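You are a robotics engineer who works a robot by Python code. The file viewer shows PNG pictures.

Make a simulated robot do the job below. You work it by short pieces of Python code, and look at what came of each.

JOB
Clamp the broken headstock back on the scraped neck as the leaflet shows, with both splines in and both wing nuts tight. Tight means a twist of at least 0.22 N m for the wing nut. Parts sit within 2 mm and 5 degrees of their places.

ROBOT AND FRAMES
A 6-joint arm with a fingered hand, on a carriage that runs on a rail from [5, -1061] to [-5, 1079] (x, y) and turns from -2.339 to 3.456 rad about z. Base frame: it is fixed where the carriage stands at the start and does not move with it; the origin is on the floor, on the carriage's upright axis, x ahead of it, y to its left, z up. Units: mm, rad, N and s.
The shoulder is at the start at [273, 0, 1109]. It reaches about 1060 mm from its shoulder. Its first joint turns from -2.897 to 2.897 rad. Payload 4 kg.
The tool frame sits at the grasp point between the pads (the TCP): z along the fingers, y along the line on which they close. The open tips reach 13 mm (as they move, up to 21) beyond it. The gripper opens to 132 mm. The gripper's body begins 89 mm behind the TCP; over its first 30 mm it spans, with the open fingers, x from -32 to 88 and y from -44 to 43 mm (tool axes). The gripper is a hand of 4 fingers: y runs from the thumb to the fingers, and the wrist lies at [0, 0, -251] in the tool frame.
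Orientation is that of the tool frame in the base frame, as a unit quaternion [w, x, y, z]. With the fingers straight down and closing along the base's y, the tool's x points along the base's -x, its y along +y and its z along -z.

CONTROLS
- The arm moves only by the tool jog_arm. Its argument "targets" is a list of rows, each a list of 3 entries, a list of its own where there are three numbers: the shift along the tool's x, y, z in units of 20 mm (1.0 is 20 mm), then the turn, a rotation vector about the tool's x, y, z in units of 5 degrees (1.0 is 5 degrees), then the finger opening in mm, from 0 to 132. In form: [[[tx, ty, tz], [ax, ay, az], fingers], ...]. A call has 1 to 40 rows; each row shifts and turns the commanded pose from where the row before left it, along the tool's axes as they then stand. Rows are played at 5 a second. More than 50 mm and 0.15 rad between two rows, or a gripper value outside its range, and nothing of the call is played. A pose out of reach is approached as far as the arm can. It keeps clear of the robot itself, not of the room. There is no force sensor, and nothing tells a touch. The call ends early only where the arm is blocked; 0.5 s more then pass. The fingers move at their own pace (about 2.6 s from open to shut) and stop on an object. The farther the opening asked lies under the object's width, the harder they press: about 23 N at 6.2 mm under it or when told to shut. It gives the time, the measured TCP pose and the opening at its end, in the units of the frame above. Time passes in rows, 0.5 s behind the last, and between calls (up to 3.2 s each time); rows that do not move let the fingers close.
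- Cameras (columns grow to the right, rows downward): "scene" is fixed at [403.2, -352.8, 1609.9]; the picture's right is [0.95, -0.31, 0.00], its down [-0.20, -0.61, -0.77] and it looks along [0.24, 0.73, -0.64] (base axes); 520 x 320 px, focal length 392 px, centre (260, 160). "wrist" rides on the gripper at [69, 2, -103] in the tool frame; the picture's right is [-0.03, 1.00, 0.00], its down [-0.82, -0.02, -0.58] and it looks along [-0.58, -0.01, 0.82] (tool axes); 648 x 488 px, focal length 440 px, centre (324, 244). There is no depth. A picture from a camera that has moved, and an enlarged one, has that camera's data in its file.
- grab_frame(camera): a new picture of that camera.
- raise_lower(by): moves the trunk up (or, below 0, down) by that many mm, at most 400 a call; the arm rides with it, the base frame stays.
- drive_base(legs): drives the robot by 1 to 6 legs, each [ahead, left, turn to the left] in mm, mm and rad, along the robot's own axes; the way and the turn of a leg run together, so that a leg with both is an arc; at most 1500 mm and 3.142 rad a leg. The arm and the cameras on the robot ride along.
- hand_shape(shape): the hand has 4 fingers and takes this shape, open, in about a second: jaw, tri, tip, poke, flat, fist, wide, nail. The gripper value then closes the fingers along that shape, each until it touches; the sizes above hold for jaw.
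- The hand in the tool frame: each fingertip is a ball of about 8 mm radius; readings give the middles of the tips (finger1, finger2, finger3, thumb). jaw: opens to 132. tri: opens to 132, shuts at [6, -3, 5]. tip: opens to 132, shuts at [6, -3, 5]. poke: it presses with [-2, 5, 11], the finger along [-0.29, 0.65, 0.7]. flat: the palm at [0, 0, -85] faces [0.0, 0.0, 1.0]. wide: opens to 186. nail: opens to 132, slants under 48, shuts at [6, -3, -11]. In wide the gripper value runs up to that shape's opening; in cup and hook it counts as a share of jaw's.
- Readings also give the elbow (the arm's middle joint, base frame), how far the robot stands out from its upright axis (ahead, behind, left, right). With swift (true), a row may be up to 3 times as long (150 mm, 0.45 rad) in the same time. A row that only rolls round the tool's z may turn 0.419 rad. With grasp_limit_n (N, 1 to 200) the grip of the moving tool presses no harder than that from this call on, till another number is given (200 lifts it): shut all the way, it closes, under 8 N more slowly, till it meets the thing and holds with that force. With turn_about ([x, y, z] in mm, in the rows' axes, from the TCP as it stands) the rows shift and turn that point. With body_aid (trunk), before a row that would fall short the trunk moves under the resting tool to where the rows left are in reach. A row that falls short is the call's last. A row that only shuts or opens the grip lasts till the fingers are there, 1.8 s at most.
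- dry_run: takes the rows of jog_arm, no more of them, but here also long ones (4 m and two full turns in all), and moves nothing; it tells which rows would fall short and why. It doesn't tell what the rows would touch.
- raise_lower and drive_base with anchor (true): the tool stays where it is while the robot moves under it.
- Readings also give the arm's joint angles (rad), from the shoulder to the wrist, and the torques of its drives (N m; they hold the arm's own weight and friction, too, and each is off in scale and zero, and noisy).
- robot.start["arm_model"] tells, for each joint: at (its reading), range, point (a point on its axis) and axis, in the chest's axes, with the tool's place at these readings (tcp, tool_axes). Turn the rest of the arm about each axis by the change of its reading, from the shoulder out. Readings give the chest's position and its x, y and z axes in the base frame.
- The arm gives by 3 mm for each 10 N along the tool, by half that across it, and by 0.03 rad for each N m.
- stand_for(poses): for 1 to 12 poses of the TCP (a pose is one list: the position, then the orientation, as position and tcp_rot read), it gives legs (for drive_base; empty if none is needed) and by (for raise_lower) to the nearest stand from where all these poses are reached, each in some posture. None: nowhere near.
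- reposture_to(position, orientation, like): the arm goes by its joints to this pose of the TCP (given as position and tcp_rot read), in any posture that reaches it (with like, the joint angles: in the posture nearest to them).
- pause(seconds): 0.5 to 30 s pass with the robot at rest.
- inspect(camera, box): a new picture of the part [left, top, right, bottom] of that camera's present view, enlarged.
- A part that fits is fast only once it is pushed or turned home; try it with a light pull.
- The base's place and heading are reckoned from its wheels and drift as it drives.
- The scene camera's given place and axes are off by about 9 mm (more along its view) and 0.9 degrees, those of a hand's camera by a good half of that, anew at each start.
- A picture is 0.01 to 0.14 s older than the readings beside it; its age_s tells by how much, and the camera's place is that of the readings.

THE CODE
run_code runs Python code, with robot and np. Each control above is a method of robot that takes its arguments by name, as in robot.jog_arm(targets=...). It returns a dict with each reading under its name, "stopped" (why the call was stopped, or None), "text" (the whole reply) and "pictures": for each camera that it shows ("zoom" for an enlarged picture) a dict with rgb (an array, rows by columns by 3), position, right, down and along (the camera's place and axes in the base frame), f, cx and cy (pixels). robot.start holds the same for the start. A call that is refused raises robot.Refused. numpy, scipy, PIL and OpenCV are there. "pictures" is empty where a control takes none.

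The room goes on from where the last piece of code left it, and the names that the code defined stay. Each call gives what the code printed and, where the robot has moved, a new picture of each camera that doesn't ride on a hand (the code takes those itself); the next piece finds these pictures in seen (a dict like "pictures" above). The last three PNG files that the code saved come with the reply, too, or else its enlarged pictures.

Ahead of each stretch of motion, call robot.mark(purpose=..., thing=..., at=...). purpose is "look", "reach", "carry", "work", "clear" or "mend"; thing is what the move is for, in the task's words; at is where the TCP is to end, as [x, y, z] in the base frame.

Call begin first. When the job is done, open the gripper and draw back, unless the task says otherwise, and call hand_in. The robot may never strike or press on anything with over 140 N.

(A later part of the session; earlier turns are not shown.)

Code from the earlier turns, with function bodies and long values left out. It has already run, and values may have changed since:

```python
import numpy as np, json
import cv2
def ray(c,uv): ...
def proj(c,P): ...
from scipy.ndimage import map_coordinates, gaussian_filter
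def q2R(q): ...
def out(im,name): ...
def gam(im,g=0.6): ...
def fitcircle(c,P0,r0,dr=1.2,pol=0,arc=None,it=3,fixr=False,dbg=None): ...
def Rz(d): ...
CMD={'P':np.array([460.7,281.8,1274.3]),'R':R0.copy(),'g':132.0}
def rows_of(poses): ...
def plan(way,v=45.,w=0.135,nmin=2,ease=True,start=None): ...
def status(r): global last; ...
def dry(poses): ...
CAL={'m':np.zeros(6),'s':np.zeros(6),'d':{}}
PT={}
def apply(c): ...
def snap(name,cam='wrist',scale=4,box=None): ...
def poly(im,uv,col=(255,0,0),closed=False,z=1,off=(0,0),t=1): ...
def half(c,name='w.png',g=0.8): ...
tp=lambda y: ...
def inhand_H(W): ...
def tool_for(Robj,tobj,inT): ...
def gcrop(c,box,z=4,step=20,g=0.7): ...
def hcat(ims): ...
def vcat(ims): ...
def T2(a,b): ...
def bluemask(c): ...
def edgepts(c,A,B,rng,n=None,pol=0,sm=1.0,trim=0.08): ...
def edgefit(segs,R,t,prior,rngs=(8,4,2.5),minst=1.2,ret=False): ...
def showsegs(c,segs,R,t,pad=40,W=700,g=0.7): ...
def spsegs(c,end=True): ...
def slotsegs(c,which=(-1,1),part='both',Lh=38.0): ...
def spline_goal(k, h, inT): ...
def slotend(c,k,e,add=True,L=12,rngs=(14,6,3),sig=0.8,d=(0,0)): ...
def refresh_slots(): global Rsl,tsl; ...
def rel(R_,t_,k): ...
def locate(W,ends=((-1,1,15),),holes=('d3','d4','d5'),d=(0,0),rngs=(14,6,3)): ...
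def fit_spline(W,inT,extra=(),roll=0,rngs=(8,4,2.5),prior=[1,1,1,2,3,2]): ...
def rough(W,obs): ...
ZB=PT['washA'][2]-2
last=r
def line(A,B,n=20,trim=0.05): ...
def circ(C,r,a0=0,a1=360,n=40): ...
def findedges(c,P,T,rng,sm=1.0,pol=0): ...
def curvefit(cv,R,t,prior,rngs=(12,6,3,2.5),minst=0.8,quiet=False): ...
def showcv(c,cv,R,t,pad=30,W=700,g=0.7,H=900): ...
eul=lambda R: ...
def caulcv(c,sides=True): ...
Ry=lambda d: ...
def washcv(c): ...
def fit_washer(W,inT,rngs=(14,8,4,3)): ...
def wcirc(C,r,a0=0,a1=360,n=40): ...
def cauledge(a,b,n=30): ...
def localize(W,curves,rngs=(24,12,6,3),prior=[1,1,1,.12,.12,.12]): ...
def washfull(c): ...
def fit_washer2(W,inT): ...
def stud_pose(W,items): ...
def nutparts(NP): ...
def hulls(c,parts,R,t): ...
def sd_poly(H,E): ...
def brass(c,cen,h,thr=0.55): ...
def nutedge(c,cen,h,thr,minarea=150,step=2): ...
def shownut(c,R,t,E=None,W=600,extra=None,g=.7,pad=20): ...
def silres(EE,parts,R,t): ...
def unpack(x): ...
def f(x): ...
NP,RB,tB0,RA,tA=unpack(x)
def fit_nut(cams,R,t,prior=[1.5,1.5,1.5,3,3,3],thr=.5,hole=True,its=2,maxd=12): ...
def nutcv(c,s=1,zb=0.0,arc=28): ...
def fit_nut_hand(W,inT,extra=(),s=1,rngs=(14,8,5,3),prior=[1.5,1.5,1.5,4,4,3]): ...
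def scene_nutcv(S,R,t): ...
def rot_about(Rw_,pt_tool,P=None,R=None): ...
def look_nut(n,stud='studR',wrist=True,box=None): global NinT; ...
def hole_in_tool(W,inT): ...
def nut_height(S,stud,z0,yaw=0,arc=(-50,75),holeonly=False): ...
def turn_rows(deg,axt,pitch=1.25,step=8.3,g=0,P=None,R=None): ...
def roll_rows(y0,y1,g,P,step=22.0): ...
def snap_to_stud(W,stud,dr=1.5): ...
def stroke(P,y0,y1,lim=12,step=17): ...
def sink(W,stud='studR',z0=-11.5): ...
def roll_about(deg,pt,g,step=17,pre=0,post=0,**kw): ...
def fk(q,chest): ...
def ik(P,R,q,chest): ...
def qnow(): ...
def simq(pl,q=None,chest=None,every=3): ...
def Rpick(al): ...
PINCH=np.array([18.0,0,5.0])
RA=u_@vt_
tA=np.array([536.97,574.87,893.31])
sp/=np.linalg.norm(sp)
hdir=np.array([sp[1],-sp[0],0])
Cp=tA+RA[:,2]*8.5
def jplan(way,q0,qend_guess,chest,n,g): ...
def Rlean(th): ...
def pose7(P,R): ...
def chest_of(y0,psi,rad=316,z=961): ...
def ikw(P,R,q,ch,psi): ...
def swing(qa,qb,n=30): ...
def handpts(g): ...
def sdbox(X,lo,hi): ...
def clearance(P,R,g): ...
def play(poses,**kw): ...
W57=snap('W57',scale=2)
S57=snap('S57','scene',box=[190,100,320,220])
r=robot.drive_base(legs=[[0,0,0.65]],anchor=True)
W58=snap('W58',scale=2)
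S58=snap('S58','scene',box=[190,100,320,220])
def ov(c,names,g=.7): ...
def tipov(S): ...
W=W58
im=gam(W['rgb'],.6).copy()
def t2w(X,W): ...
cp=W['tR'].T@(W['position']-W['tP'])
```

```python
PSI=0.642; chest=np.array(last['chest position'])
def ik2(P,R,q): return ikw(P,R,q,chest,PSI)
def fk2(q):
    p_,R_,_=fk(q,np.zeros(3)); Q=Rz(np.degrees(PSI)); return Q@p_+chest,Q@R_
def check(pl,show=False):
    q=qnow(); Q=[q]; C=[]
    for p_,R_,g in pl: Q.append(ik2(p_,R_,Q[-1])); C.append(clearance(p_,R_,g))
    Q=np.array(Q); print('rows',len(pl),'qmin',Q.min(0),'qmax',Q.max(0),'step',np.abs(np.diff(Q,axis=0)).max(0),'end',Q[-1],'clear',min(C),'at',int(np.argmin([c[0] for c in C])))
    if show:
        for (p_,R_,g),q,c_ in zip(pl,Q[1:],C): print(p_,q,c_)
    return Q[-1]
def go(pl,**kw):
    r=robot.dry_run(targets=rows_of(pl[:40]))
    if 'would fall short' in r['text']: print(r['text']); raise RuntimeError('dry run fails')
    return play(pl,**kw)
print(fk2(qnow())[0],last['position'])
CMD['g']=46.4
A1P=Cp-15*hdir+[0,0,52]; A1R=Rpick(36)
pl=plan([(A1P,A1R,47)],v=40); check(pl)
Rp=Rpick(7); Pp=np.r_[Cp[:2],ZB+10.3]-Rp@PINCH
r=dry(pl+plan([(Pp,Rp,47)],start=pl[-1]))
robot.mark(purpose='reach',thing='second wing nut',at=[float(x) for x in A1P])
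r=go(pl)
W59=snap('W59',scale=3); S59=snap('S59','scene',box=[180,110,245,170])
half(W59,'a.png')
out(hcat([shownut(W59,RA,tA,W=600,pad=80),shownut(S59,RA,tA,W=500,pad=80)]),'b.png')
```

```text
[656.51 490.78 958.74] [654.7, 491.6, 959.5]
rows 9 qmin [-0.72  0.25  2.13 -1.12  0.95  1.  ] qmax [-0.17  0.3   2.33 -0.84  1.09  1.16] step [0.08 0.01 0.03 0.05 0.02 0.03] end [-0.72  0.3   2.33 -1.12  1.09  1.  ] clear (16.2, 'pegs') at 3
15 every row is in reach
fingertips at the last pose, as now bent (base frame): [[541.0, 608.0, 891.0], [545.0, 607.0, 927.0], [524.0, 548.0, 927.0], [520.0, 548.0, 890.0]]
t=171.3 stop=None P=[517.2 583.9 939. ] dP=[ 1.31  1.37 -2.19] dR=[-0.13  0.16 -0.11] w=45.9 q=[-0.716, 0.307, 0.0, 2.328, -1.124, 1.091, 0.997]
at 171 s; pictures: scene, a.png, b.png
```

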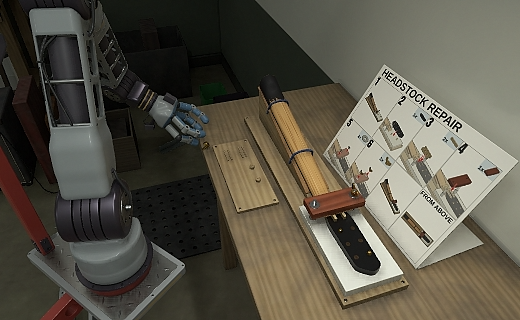

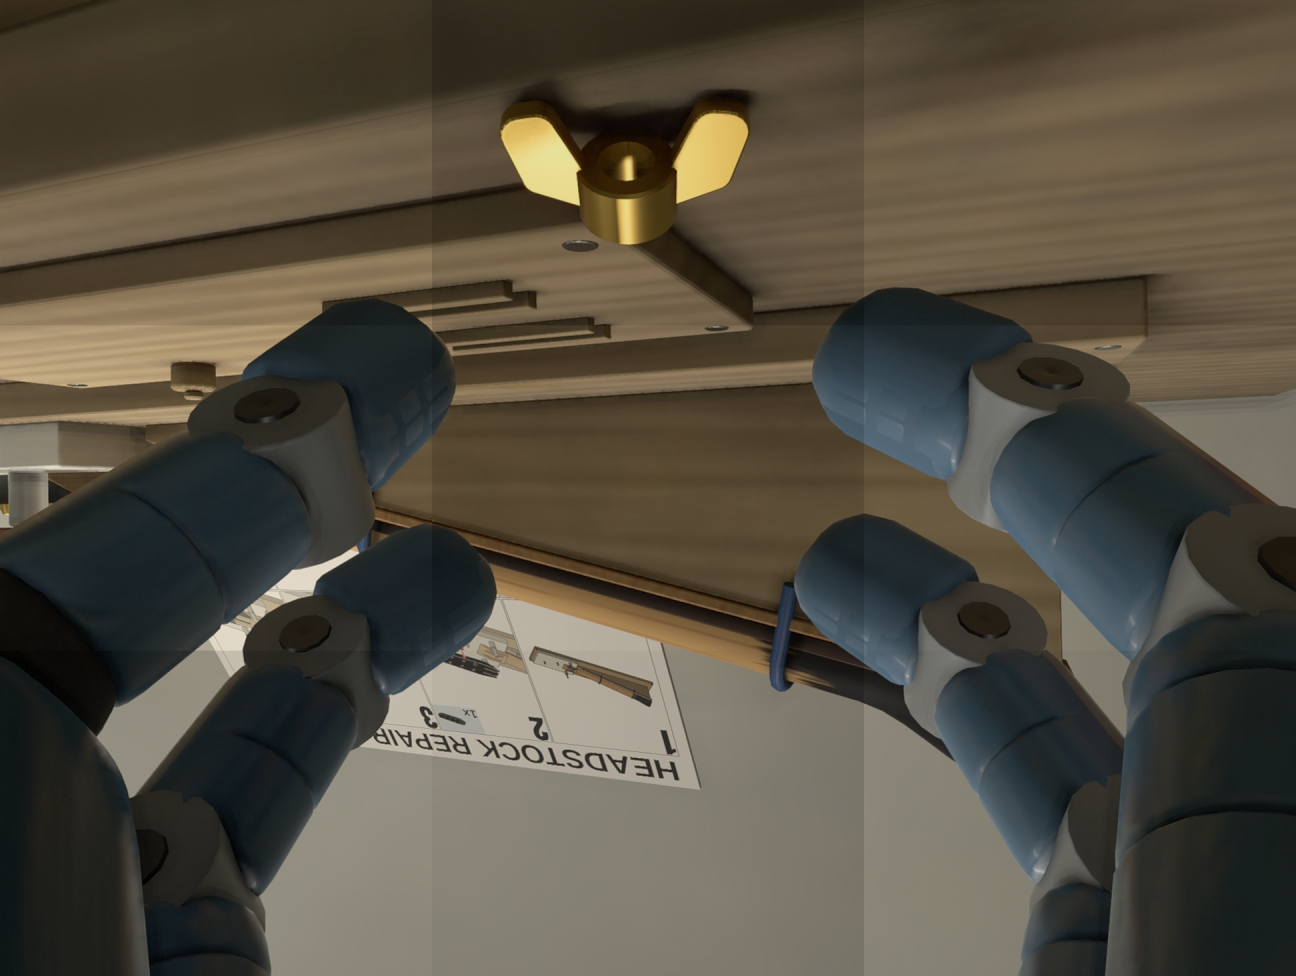

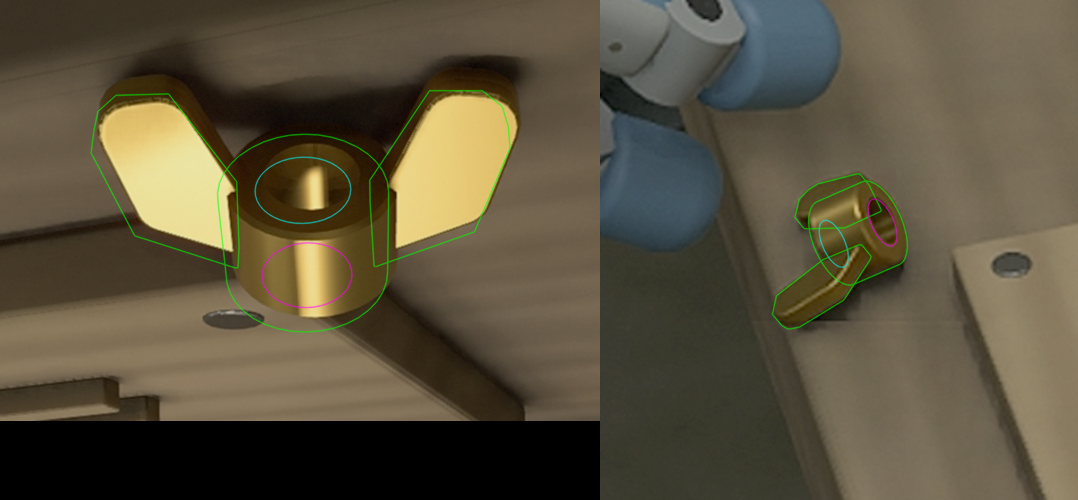

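```python
def nut_curves(R,t,side=-1):
    cv=[circ((0,0,NP['H']),NP['r']),circ((0,0,0),NP['R']-.25,215,325,24)]
    Wg=NP['W']
    for s_ in (1,-1):
        for a,b in ((0,1),(1,2),(5,6)):
            A=np.array([s_*Wg[a,0],side*1.5,Wg[a,1]]);B=np.array([s_*Wg[b,0],side*1.5,Wg[b,1]])
            if a==0: A=A+(B-A)*.25
            if b==6: B=A+(B-A)*.75
            cv.append(line(A+(B-A)*.12,A+(B-A)*.88))
    return [(P@R.T+t,T@R.T) for P,T in cv]
for k in ('scr3','scr4'):
    print(k,fitcircle(S59 if k=='scr3' else S58,PT[k],3.8,dr=1.2)[:2])
cvs=nut_curves(RA,tA)+[circ(PT['scr3'],3.8),circ(PT['scr4'],3.8)]
im=localize(W59,cvs,rngs=(20,12,6,3),prior=[1.5,1.5,1.5,.15,.15,.15]); out(im,'a.png')
out(shownut(W59,RA,tA,W=900,pad=60),'b.png')
```

```text
scr3 (array([555.87, 557.76, 892.13]), np.float64(3.582411598789073))
scr4 (array([648.93, 557.94, 892.12]), np.float64(3.2777869974643004))
curves [(39, 0.3, 0.4), (24, -0.9, 1.0), (20, -0.2, 0.2), (20, -0.0, 0.3), (20, -0.6, 0.6), (20, -1.2, 1.2), (20, 0.2, 0.2), (20, 1.9, 1.9), (36, -0.5, 0.9), (38, -0.5, 0.5)] shift [ 0.96  0.66 -1.58] [-0.29 -0.03  0.05]
true-cmd [-0.55  2.09  1.41] [ 0.09  0.11 -0.  ]
at 171 s; pictures: a.png, b.png
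```

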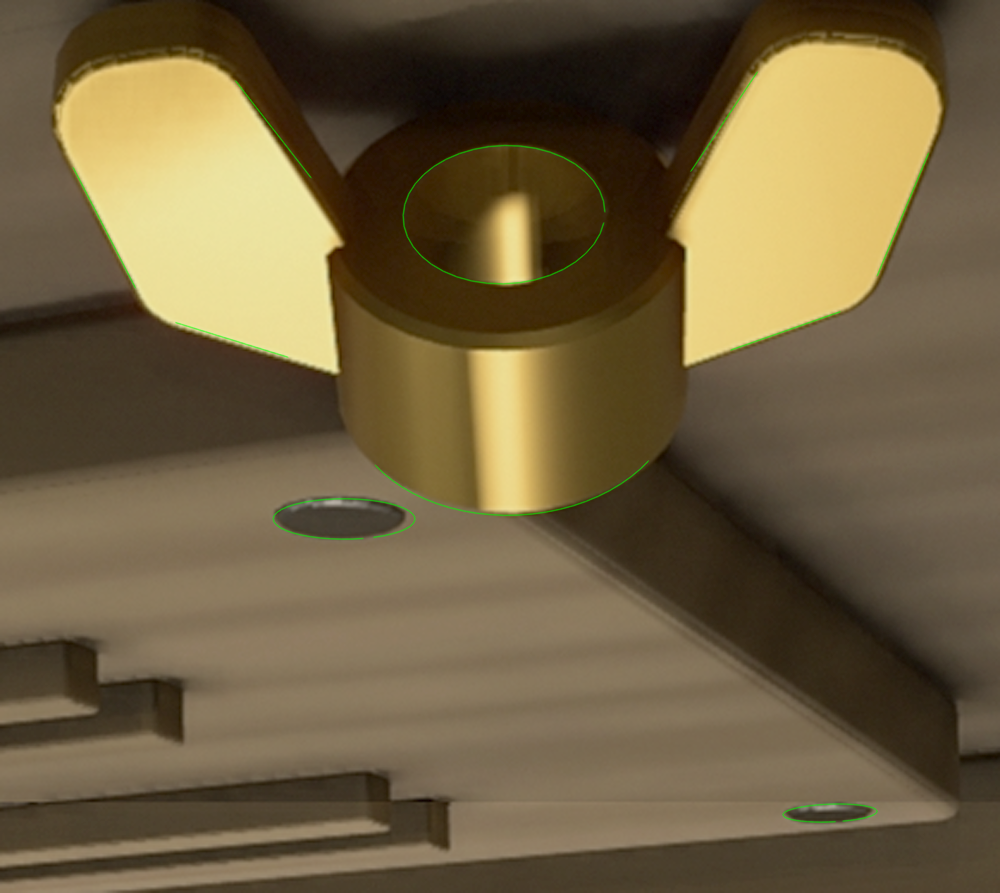

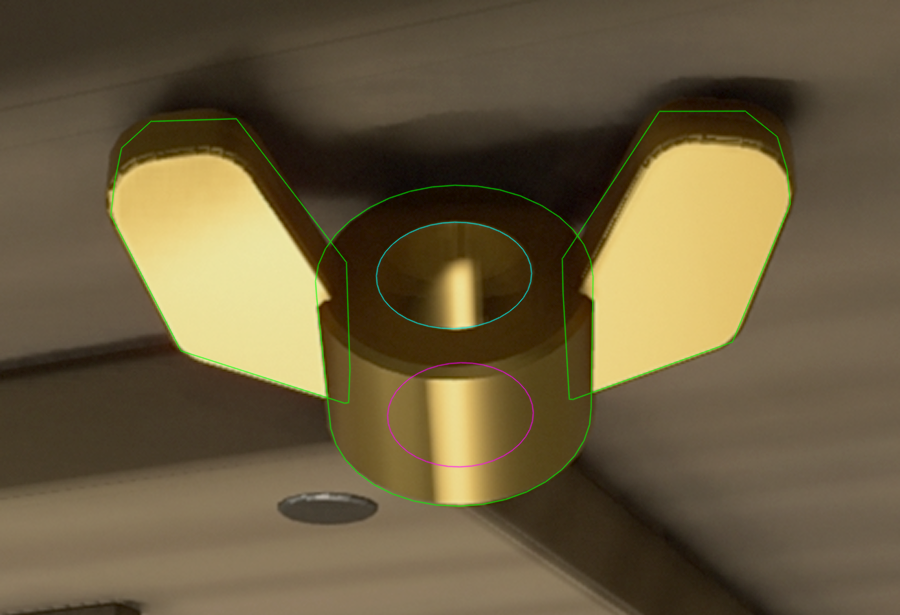

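```python
bias=W59['tP']-W59['cP']
PINCH=np.array([18.3,-0.4,5.0])
Cg=np.r_[Cp[:2],ZB+10.3]
Rp=Rpick(7); Pp=Cg-Rp@PINCH
Rm=Rpick(14); Pm=Cg-5*hdir+[0,0,14]-Rm@PINCH
pl=plan([(Pm-bias,Rm,47),(Pp-bias+[0,0,2.0],Rp,47)],v=[20,7]); check(pl)
robot.mark(purpose='reach',thing='second wing nut',at=[float(x) for x in Pp])
r=go(pl); print(r['joint torques'],r['fingertips'])
W60=snap('W60',scale=3); S60=snap('S60','scene',box=[175,115,240,175])
half(W60,'a.png')
out(hcat([shownut(W60,RA,tA,W=600,pad=80),tipov(S60)]),'b.png')
```

```text
rows 7 qmin [-0.81  0.31  2.33 -1.33  1.09  1.  ] qmax [-0.72  0.68  2.35 -1.12  1.48  1.44] step [0.02 0.09 0.01 0.05 0.09 0.1 ] end [-0.81  0.68  2.33 -1.33  1.48  1.44] clear (2.9, 'table') at 6
t=173.2 stop=None P=[527.1 579.  911.2] dP=[-1.01  2.35 -0.18] dR=[-0.02 -0.08 -0.27] w=45.9 q=[-0.803, 0.682, 0.0, 2.327, -1.332, 1.48, 1.44]
[-0.19, -20.79, -0.6, -1.48, -0.26, 1.13, 0.02] [[17.8, 31.3, 4.3], [-18.3, 31.0, 4.8], [-18.2, -30.8, 5.4], [19.5, -31.8, 6.0]]
at 173 s; pictures: scene, a.png, b.png
```

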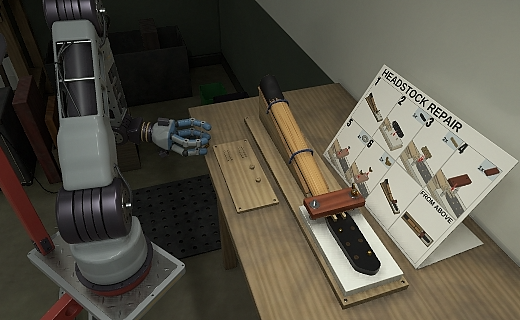

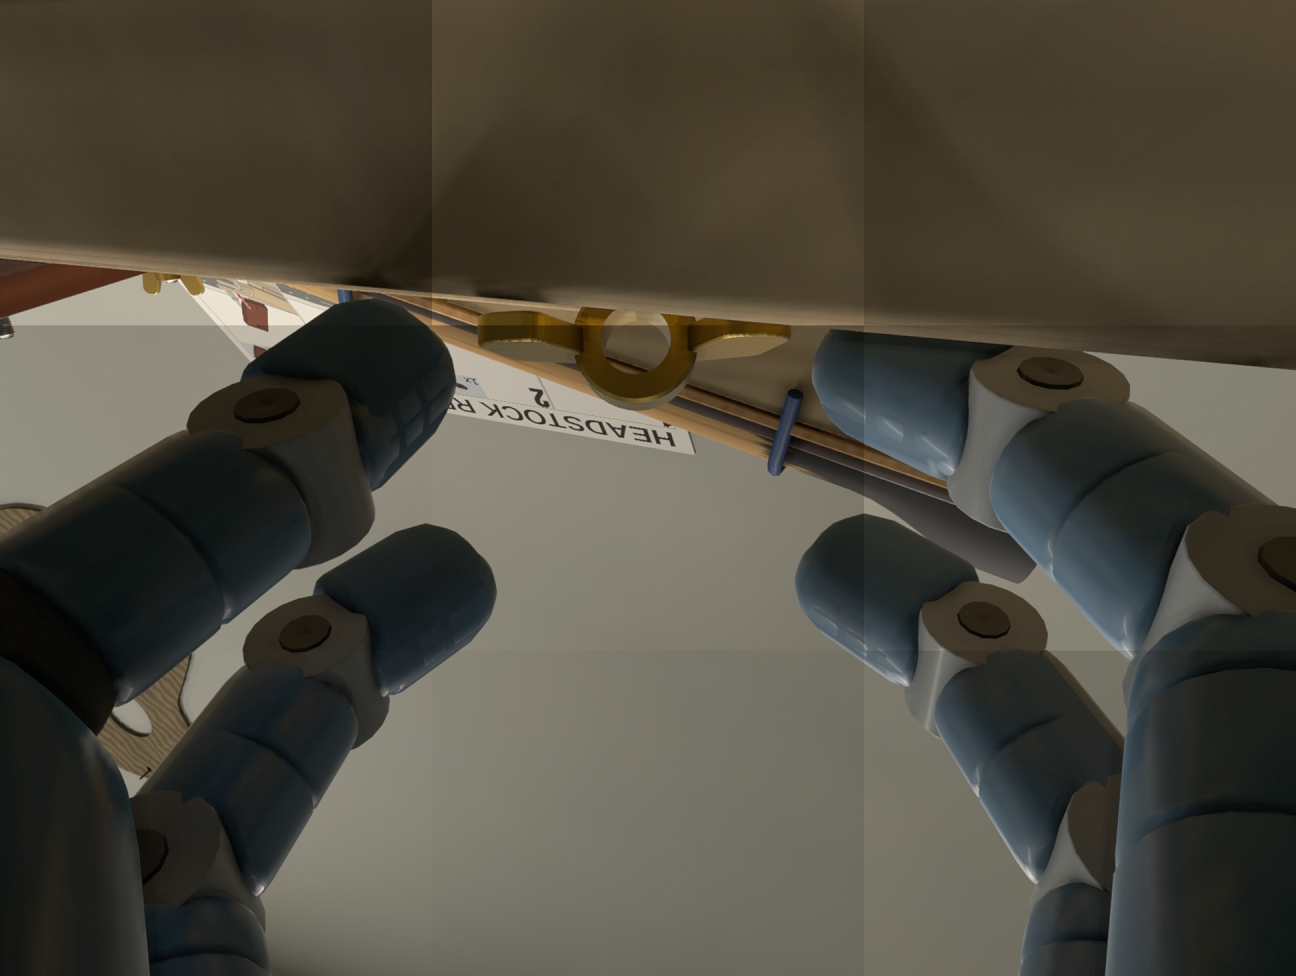

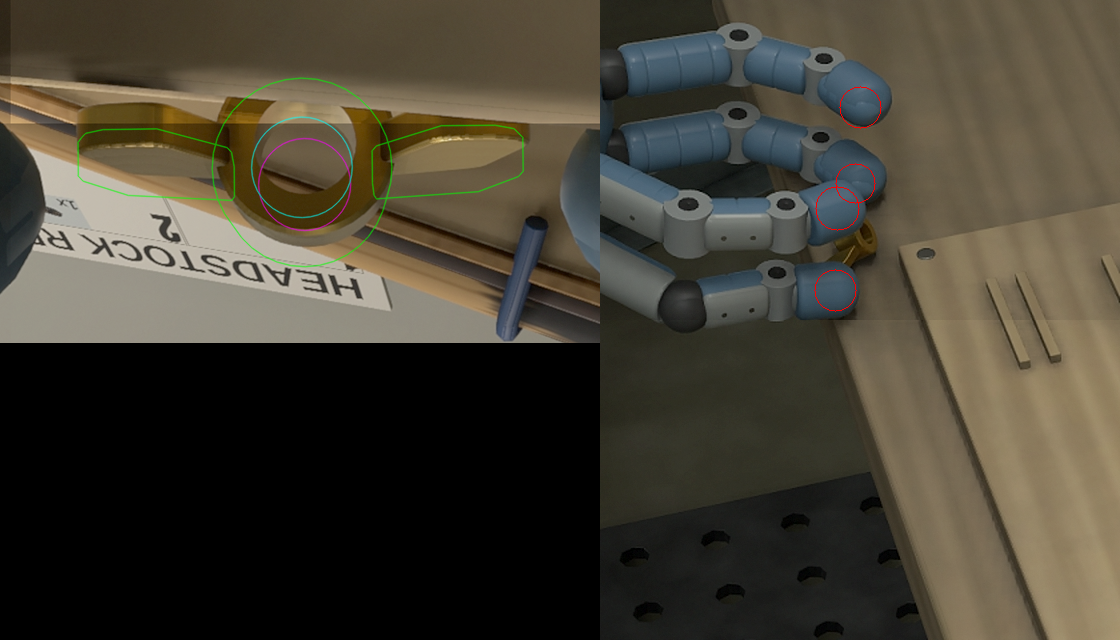

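```python
W60z=snap('W60z',box=[216,122,432,244],scale=6)
cv=[circ((0,0,NP['H']),NP['r'],140,400,40),circ((0,0,NP['H']-.4),7.8,200,340,30)]
cv=[(P@RA.T+tA,T@RA.T) for P,T in cv]
d0=CAL['d'].get('W60z',np.zeros(6)); CAL['d']['W60z']=np.r_[0,0,2.2,0,0,0]; apply(W60z)
im=localize(W60z,cv,rngs=(16,10,6,3),prior=[1.,1.,1.5,.1,.1,.1])
out(vcat([im,shownut(W60z,RA,tA,W=1000,pad=120)]),'a.png')
W=W60z
print('pinch true',W['tP']+W['tR']@PINCH,'goal',Cg)
print('pinch in nut',RA.T@(W['tP']+W['tR']@PINCH-tA))
print('read',W['TP']-CMD['P'])
```

```text
curves [(40, -1.6, 1.6), (30, 0.3, 0.3)] shift [-0.91  0.69 -0.29] [-0.   -0.01  0.  ]
true-cmd [1.47 1.32 2.05] [-0.09  0.08 -0.14]
pinch true [531.99 576.62 894.65] goal [529.99 577.43 892.01]
pinch in nut [-0.04 -3.74  3.97]
read [ 0.56  2.   -0.44]
at 173 s; pictures: a.png
```

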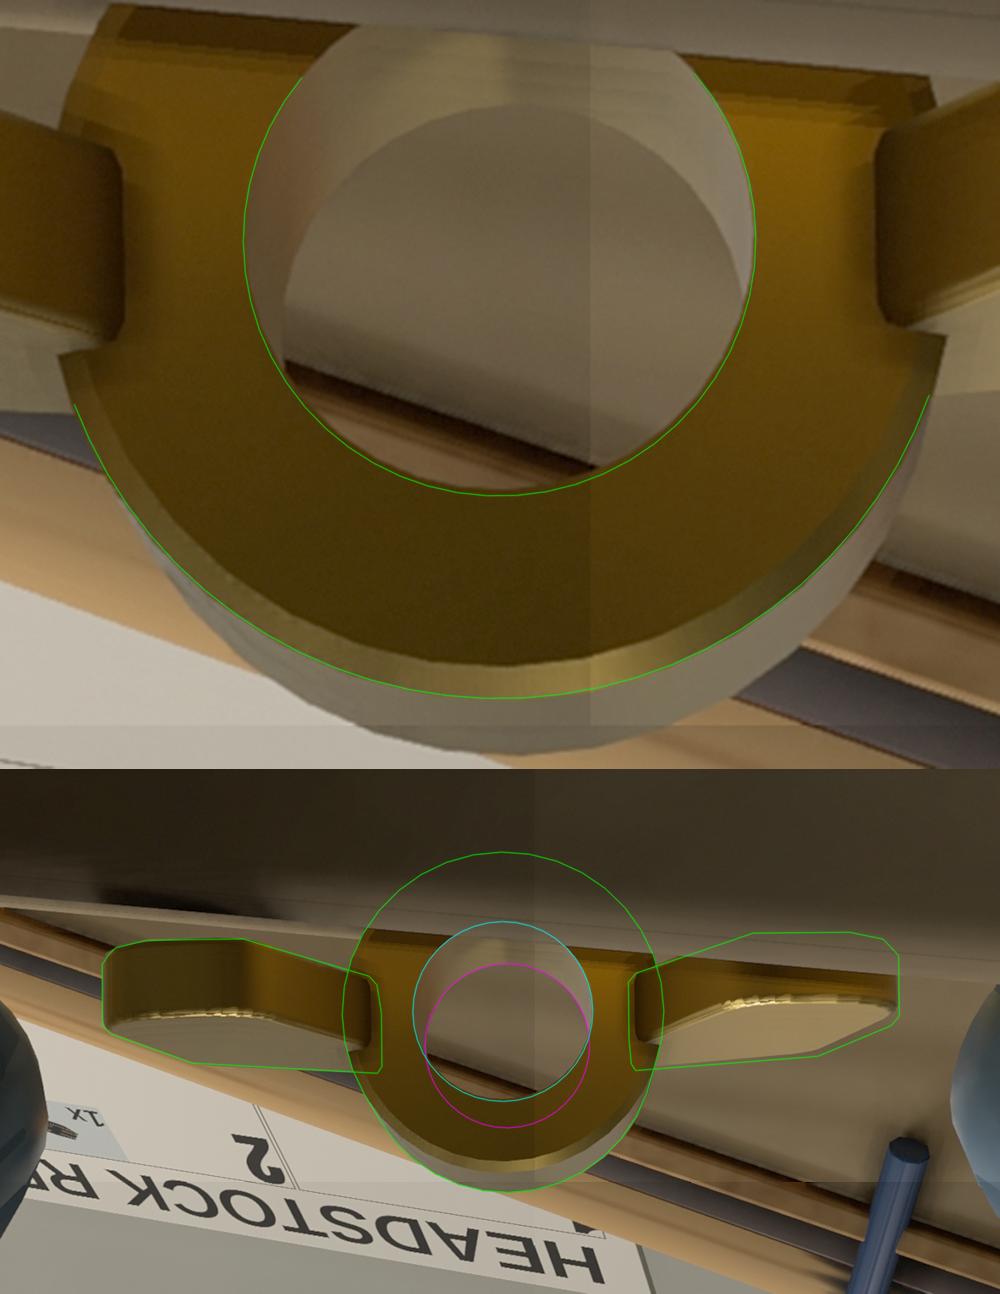

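```python
S=S60; W=W60z
caps=np.array([[-28.2,44.2,-14.1],[-28.2,-44.5,-14.1],[7.8,43.9,-14.2]])
X=caps@W['tR'].T+W['tP']; U=proj(S,X); print(U)
g_=cv2.cvtColor(S['rgb'],cv2.COLOR_RGB2GRAY).astype(float); obs=[]
for u in U:
    l,t=int(u[0])-11,int(u[1])-11; p_=g_[t:t+23,l:l+23]; b=gaussian_filter(p_,2.5); k=np.unravel_index(np.argmin(b[4:-4,4:-4]),(15,15)); cy,cx=k[0]+4+t,k[1]+4+l
    p_=g_[cy-8:cy+9,cx-8:cx+9]; yy,xx=np.mgrid[-8:9,-8:9]; w_=np.clip((np.percentile(p_,70)+p_.min())/2-p_,0,None)*(xx**2+yy**2<64); w_=(w_>0)*1.
    obs.append([cx+.5+(w_*xx).sum()/w_.sum(),cy+.5+(w_*yy).sum()/w_.sum()])
obs=np.array(obs); mm=((X-S['position'])@S['along']).mean()/S['f']; print((obs-U)*mm,mm)
im=cv2.resize(gam(S['rgb'],.8)[:340,:360],None,fx=3,fy=3,interpolation=cv2.INTER_CUBIC)
for u in U: cv2.drawMarker(im,(int(u[0]*3),int(u[1]*3)),(0,255,0),cv2.MARKER_CROSS,14,1)
for H in hulls(S,nutparts(NP),RA,tA): poly(im,H,closed=True,z=3,col=(0,255,0))
out(im,'a.png'); print(S['right'],S['down'])
```

```text
[[222.28  55.53]
 [184.89 197.66]
 [219.1  133.03]]
[[0.78 1.22]
 [0.01 2.46]
 [0.79 1.64]] 0.3708579948948416
[ 0.95 -0.31  0.  ] [-0.2  -0.61 -0.77]
at 173 s; pictures: a.png
```

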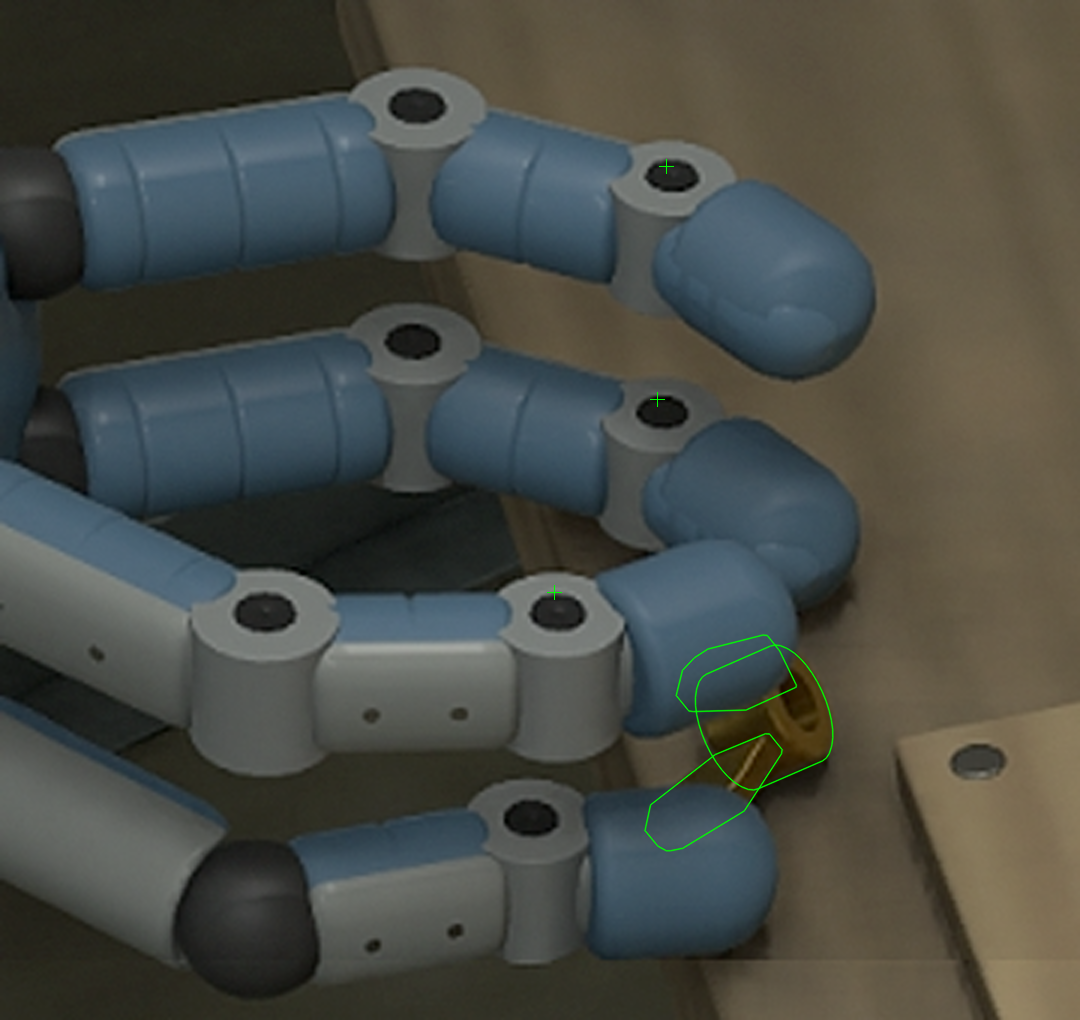

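```python
Pn=CMD['P']-1.9*hdir+[0,0,-2.9]+0.2*sp
pl=[((CMD['P']+Pn)/2,CMD['R'],47),(Pn,CMD['R'],44),(Pn,CMD['R'],41),(Pn,CMD['R'],0),(Pn,CMD['R'],0)]
robot.mark(purpose='reach',thing='second wing nut',at=[float(x) for x in Pn])
r=play(pl,grasp_limit_n=7); print(r['joint torques'],r['fingertips'])
W61=snap('W61',box=[162,100,486,344],scale=4); S61=snap('S61','scene',box=[175,115,240,175])
half(W61,'a.png',g=.6)
out(hcat([shownut(W61,RA,tA,W=600,pad=80),tipov(S61)]),'b.png')
```

```text
t=175.3 stop=None P=[526.3 578.9 908. ] dP=[-0.09  1.42 -0.48] dR=[-0.07  0.09 -0.18] w=23.4 q=[-0.806, 0.691, 0.0, 2.325, -1.328, 1.477, 1.447]
[-0.74, -20.68, -0.51, -1.84, -0.18, 1.16, 0.04] [[17.9, 25.9, 6.0], [-17.6, 11.7, 5.1], [-17.4, -13.3, 5.3], [19.2, -24.1, 6.3]]
at 176 s; pictures: scene, a.png, b.png
```

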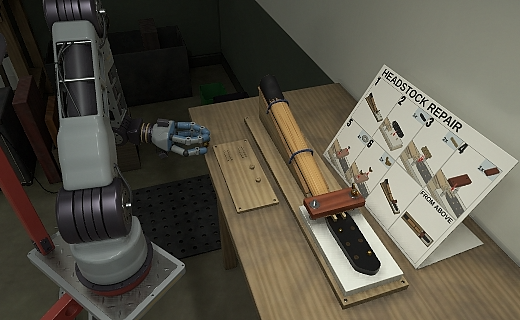

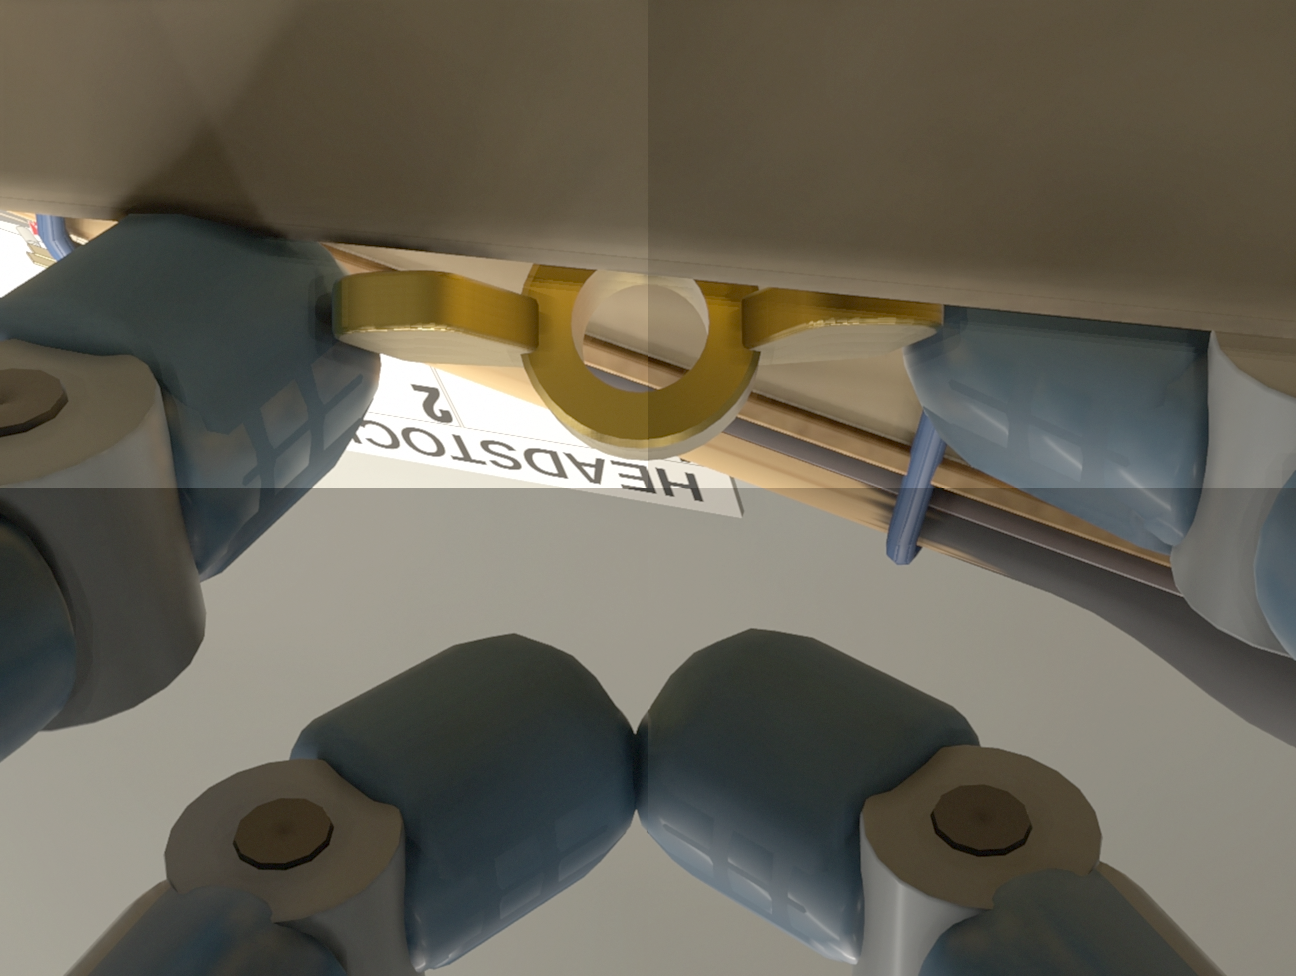

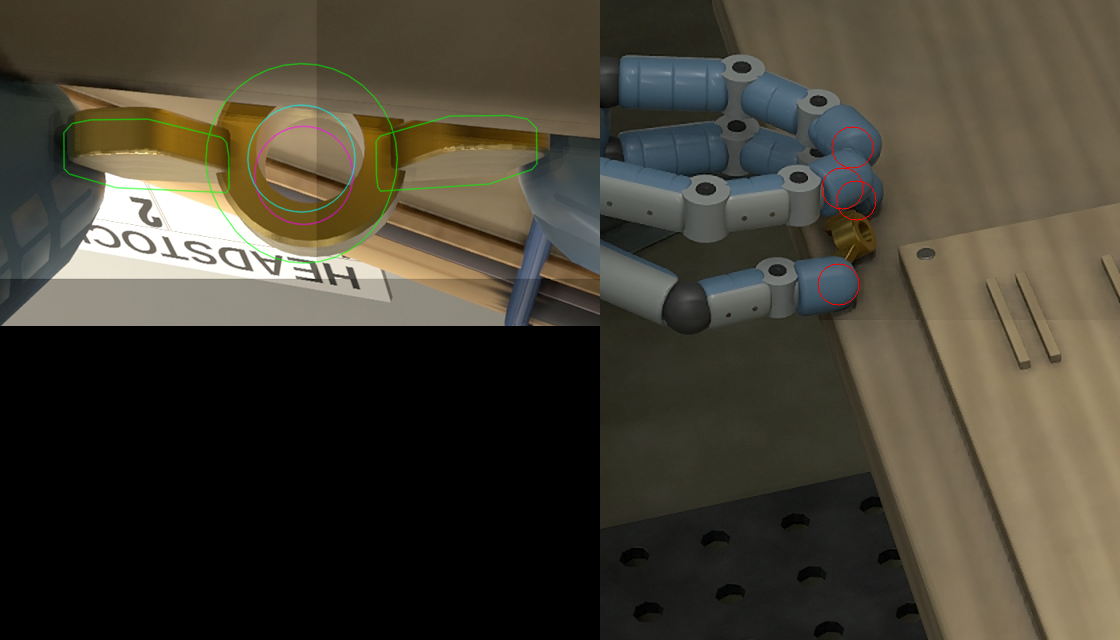

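```python
P0_=CMD['P'].copy()
pl=[(P0_+np.array(d),CMD['R'],0) for d in ([0,0,2],[.5,0,6],[3,0,12],[8,0,19],[13,-1,25],[16,-2,28])]
check(pl)
robot.mark(purpose='carry',thing='second wing nut',at=[float(x) for x in pl[-1][0]])
r=play(pl); print(r['joint torques'],r['fingertips'])
W62=snap('W62',box=[162,100,486,344],scale=4); S62=snap('S62','scene',box=[175,105,240,165])
half(W62,'a.png',g=.6)
out(tipov(S62),'b.png')
```

```text
rows 6 qmin [-0.81  0.61  2.33 -1.36  1.48  1.38] qmax [-0.77  0.69  2.34 -1.33  1.49  1.45] step [0.01 0.02 0.01 0.01 0.   0.02] end [-0.77  0.61  2.34 -1.36  1.49  1.38] clear (2.0, 'table') at 0
t=177.3 stop=None P=[543.2 577.4 936. ] dP=[ 0.81  1.92 -0.48] dR=[ 0.01  0.08 -0.11] w=17.1 q=[-0.763, 0.616, 0.0, 2.334, -1.365, 1.485, 1.381]
[-0.81, -19.46, -0.45, -2.44, -0.34, 1.27, 0.08] [[18.1, 22.6, 5.1], [-18.4, 4.7, 5.4], [-17.9, -5.9, 4.9], [18.6, -21.4, 4.7]]
at 177 s; pictures: scene, a.png, b.png
```

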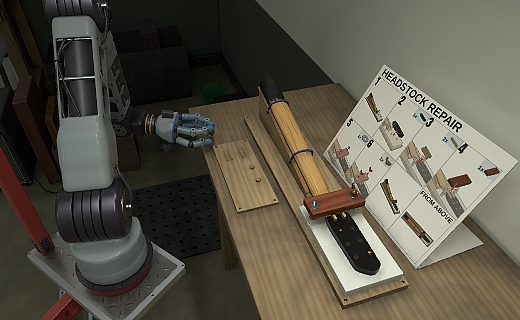

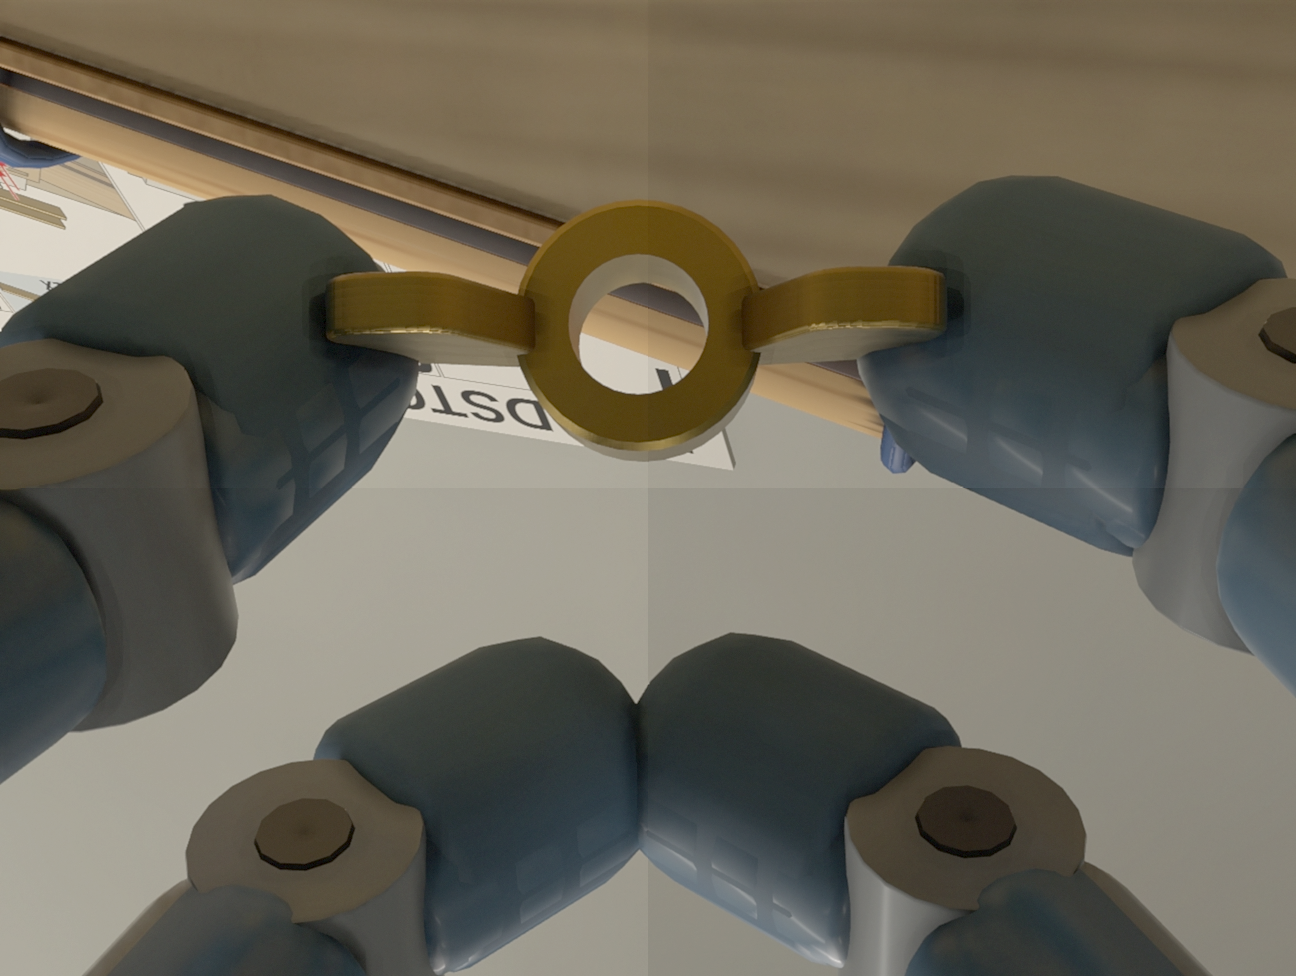

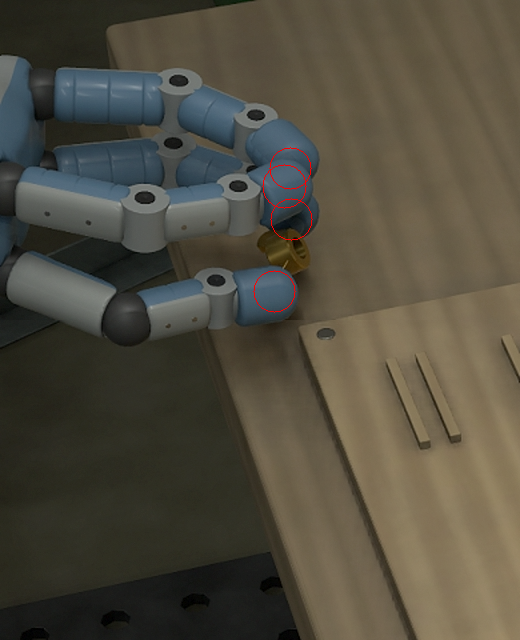

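```python
def nutA_fit(W,Rt,tt,prior=[1,1,1.5,3,3,2],rngs=(14,8,5,3),bottom=True):
    R=W['tR']@Rt; t=W['tP']+W['tR']@tt; H=NP['H']
    v=R.T@(W['position']-t); a=np.degrees(np.arctan2(v[1],v[0]))
    cv=[circ((0,0,H),4.33,n=60),circ((0,0,H-.45),7.78,25,155,30),circ((0,0,H-.45),7.78,205,335,30)]
    if bottom: cv.append(circ((0,0,0),4.33,a-75,a+75,30))
    for s_ in (1,-1): cv+=[line((s_*8,1.8,13),(s_*15.5,1.8,19.),12)] if False else []
    cv=[(W,c) for c in cv]
    R_,t_=curvefit(cv,R,t,prior,rngs=rngs,minst=.4)
    return W['tR'].T@R_,W['tR'].T@(t_-W['tP']),showcv(W,cv,R_,t_,W=600),shownut(W,R_,t_,W=900,pad=30)
Rt0=Rp.T@RA; tt0=Rp.T@(tA-(Cg-Rp@PINCH)); print(Rt0,tt0)
RtA,ttA,i1,i2=nutA_fit(W62,Rt0,tt0); print(RtA,ttA, 'pinch in nut',RtA.T@(PINCH-ttA),'lean',np.degrees(np.arccos(-RtA[2,2])))
out(hcat([i1,i2]),'a.png')
out(shownut(S62,W62['tR']@RtA,W62['tP']+W62['tR']@ttA+[0,0,2],W=600,pad=40),'b.png')
```

```text
[[-0.01  0.81  0.59]
 [ 1.    0.01  0.  ]
 [-0.    0.59 -0.81]] [16.11 -0.43 12.22]
curves [(52, 0.7, 1.5), (30, 0.6, 0.7), (30, -0.4, 0.4), (29, 0.2, 0.8)] shift [ 0.73  0.08 -1.17] [4.12 1.09 0.  ]
[[-0.02  0.85  0.53]
 [ 1.    0.01  0.02]
 [ 0.01  0.53 -0.85]] [15.48  0.3  13.21] pinch in nut [-0.87 -1.95  8.44] lean 31.911766499602805
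at 177 s; pictures: a.png, b.png
```

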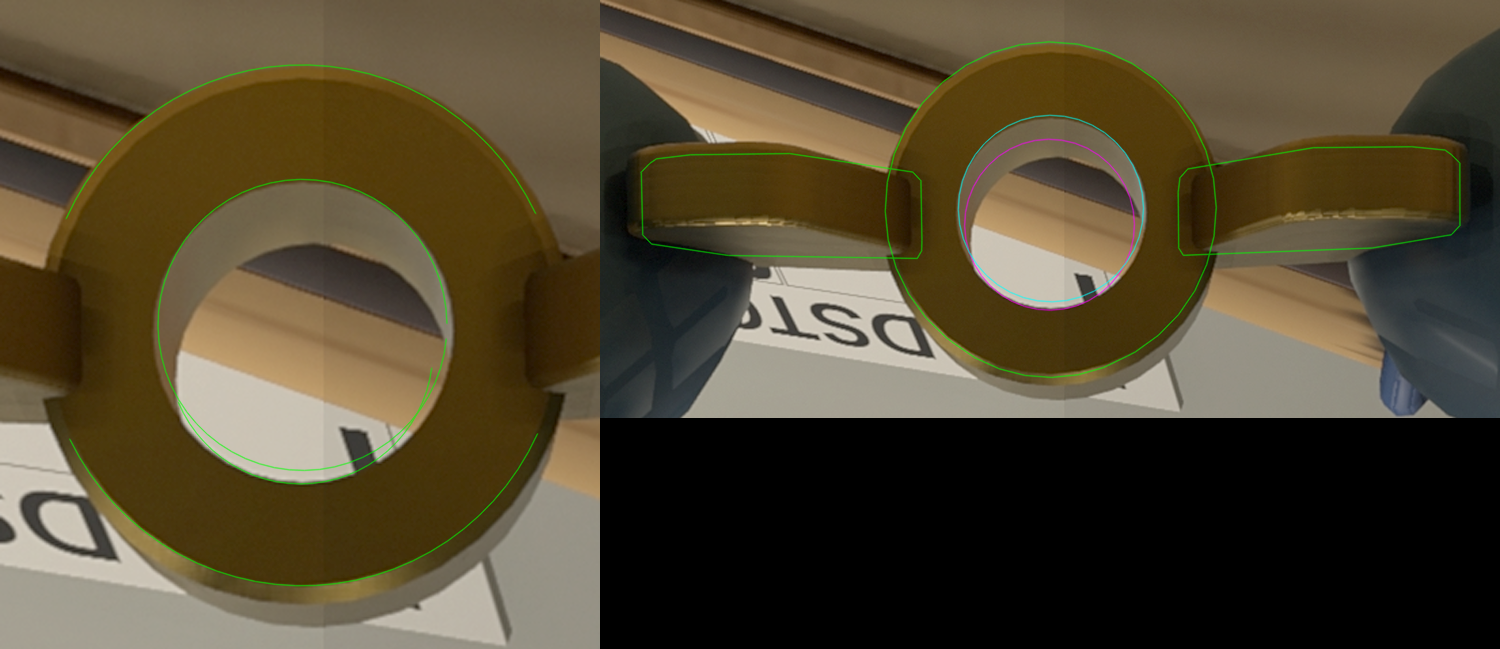

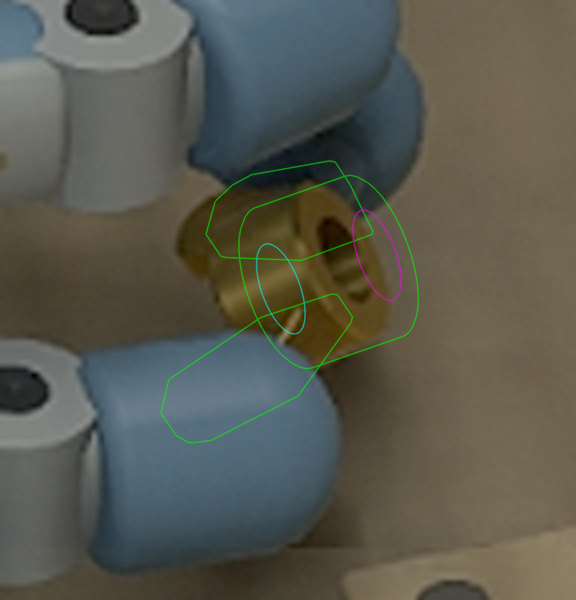

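```python
def nutA_fit(W,Rt,tt,prior=[1,1,3,3,3,2],rngs=(20,12,8,5,3),bottom=True,outer=True):
    R=W['tR']@Rt; t=W['tP']+W['tR']@tt; H=NP['H']
    v=R.T@(W['position']-t); a=np.degrees(np.arctan2(v[1],v[0]))
    cv=[circ((0,0,H),4.35,n=60),circ((0,0,H-.45),7.8,25,155,30)]
    if bottom: cv.append(circ((0,0,0),4.35,a+180-60,a+180+60,30))
    for s_ in (1,-1): cv+=[line((s_*18.45,-1.3,16),(s_*18.45,1.3,16),14),line((s_*12.5,1.8,19.1),(s_*16,1.8,18.9),10)]
    cv=[(W,c) for c in cv]
    R_,t_=curvefit(cv,R,t,prior,rngs=rngs,minst=.4)
    return W['tR'].T@R_,W['tR'].T@(t_-W['tP']),showcv(W,cv,R_,t_,W=1200),shownut(W,R_,t_,W=1200,pad=30)
RtA,ttA,i1,i2=nutA_fit(W62,Rt0,tt0+Rt0[:,2]*2.5+[0,.6,0]); print(RtA,ttA, 'pinch in nut',RtA.T@(PINCH-ttA),'lean',np.degrees(np.arccos(-RtA[2,2])))
out(vcat([i1,i2]),'a.png')
out(shownut(S62,W62['tR']@RtA,W62['tP']+W62['tR']@ttA+[0,0,2],W=600,pad=40),'b.png')
```

```text
curves [(47, -0.5, 2.1), (30, 1.0, 1.0), (30, -0.0, 0.3), (14, -0.2, 0.4), (9, -0.1, 1.1), (14, 0.1, 0.3), (10, -0.2, 0.6)] shift [ 0.5  -0.74 -3.74] [-1.32 -0.76  1.33]
[[ 0.02  0.79  0.61]
 [ 1.   -0.02 -0.01]
 [ 0.    0.61 -0.8 ]] [14.77  0.65 12.78] pinch in nut [-1.   -1.9   8.34] lean 37.34033660508053
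at 177 s; pictures: a.png, b.png
```

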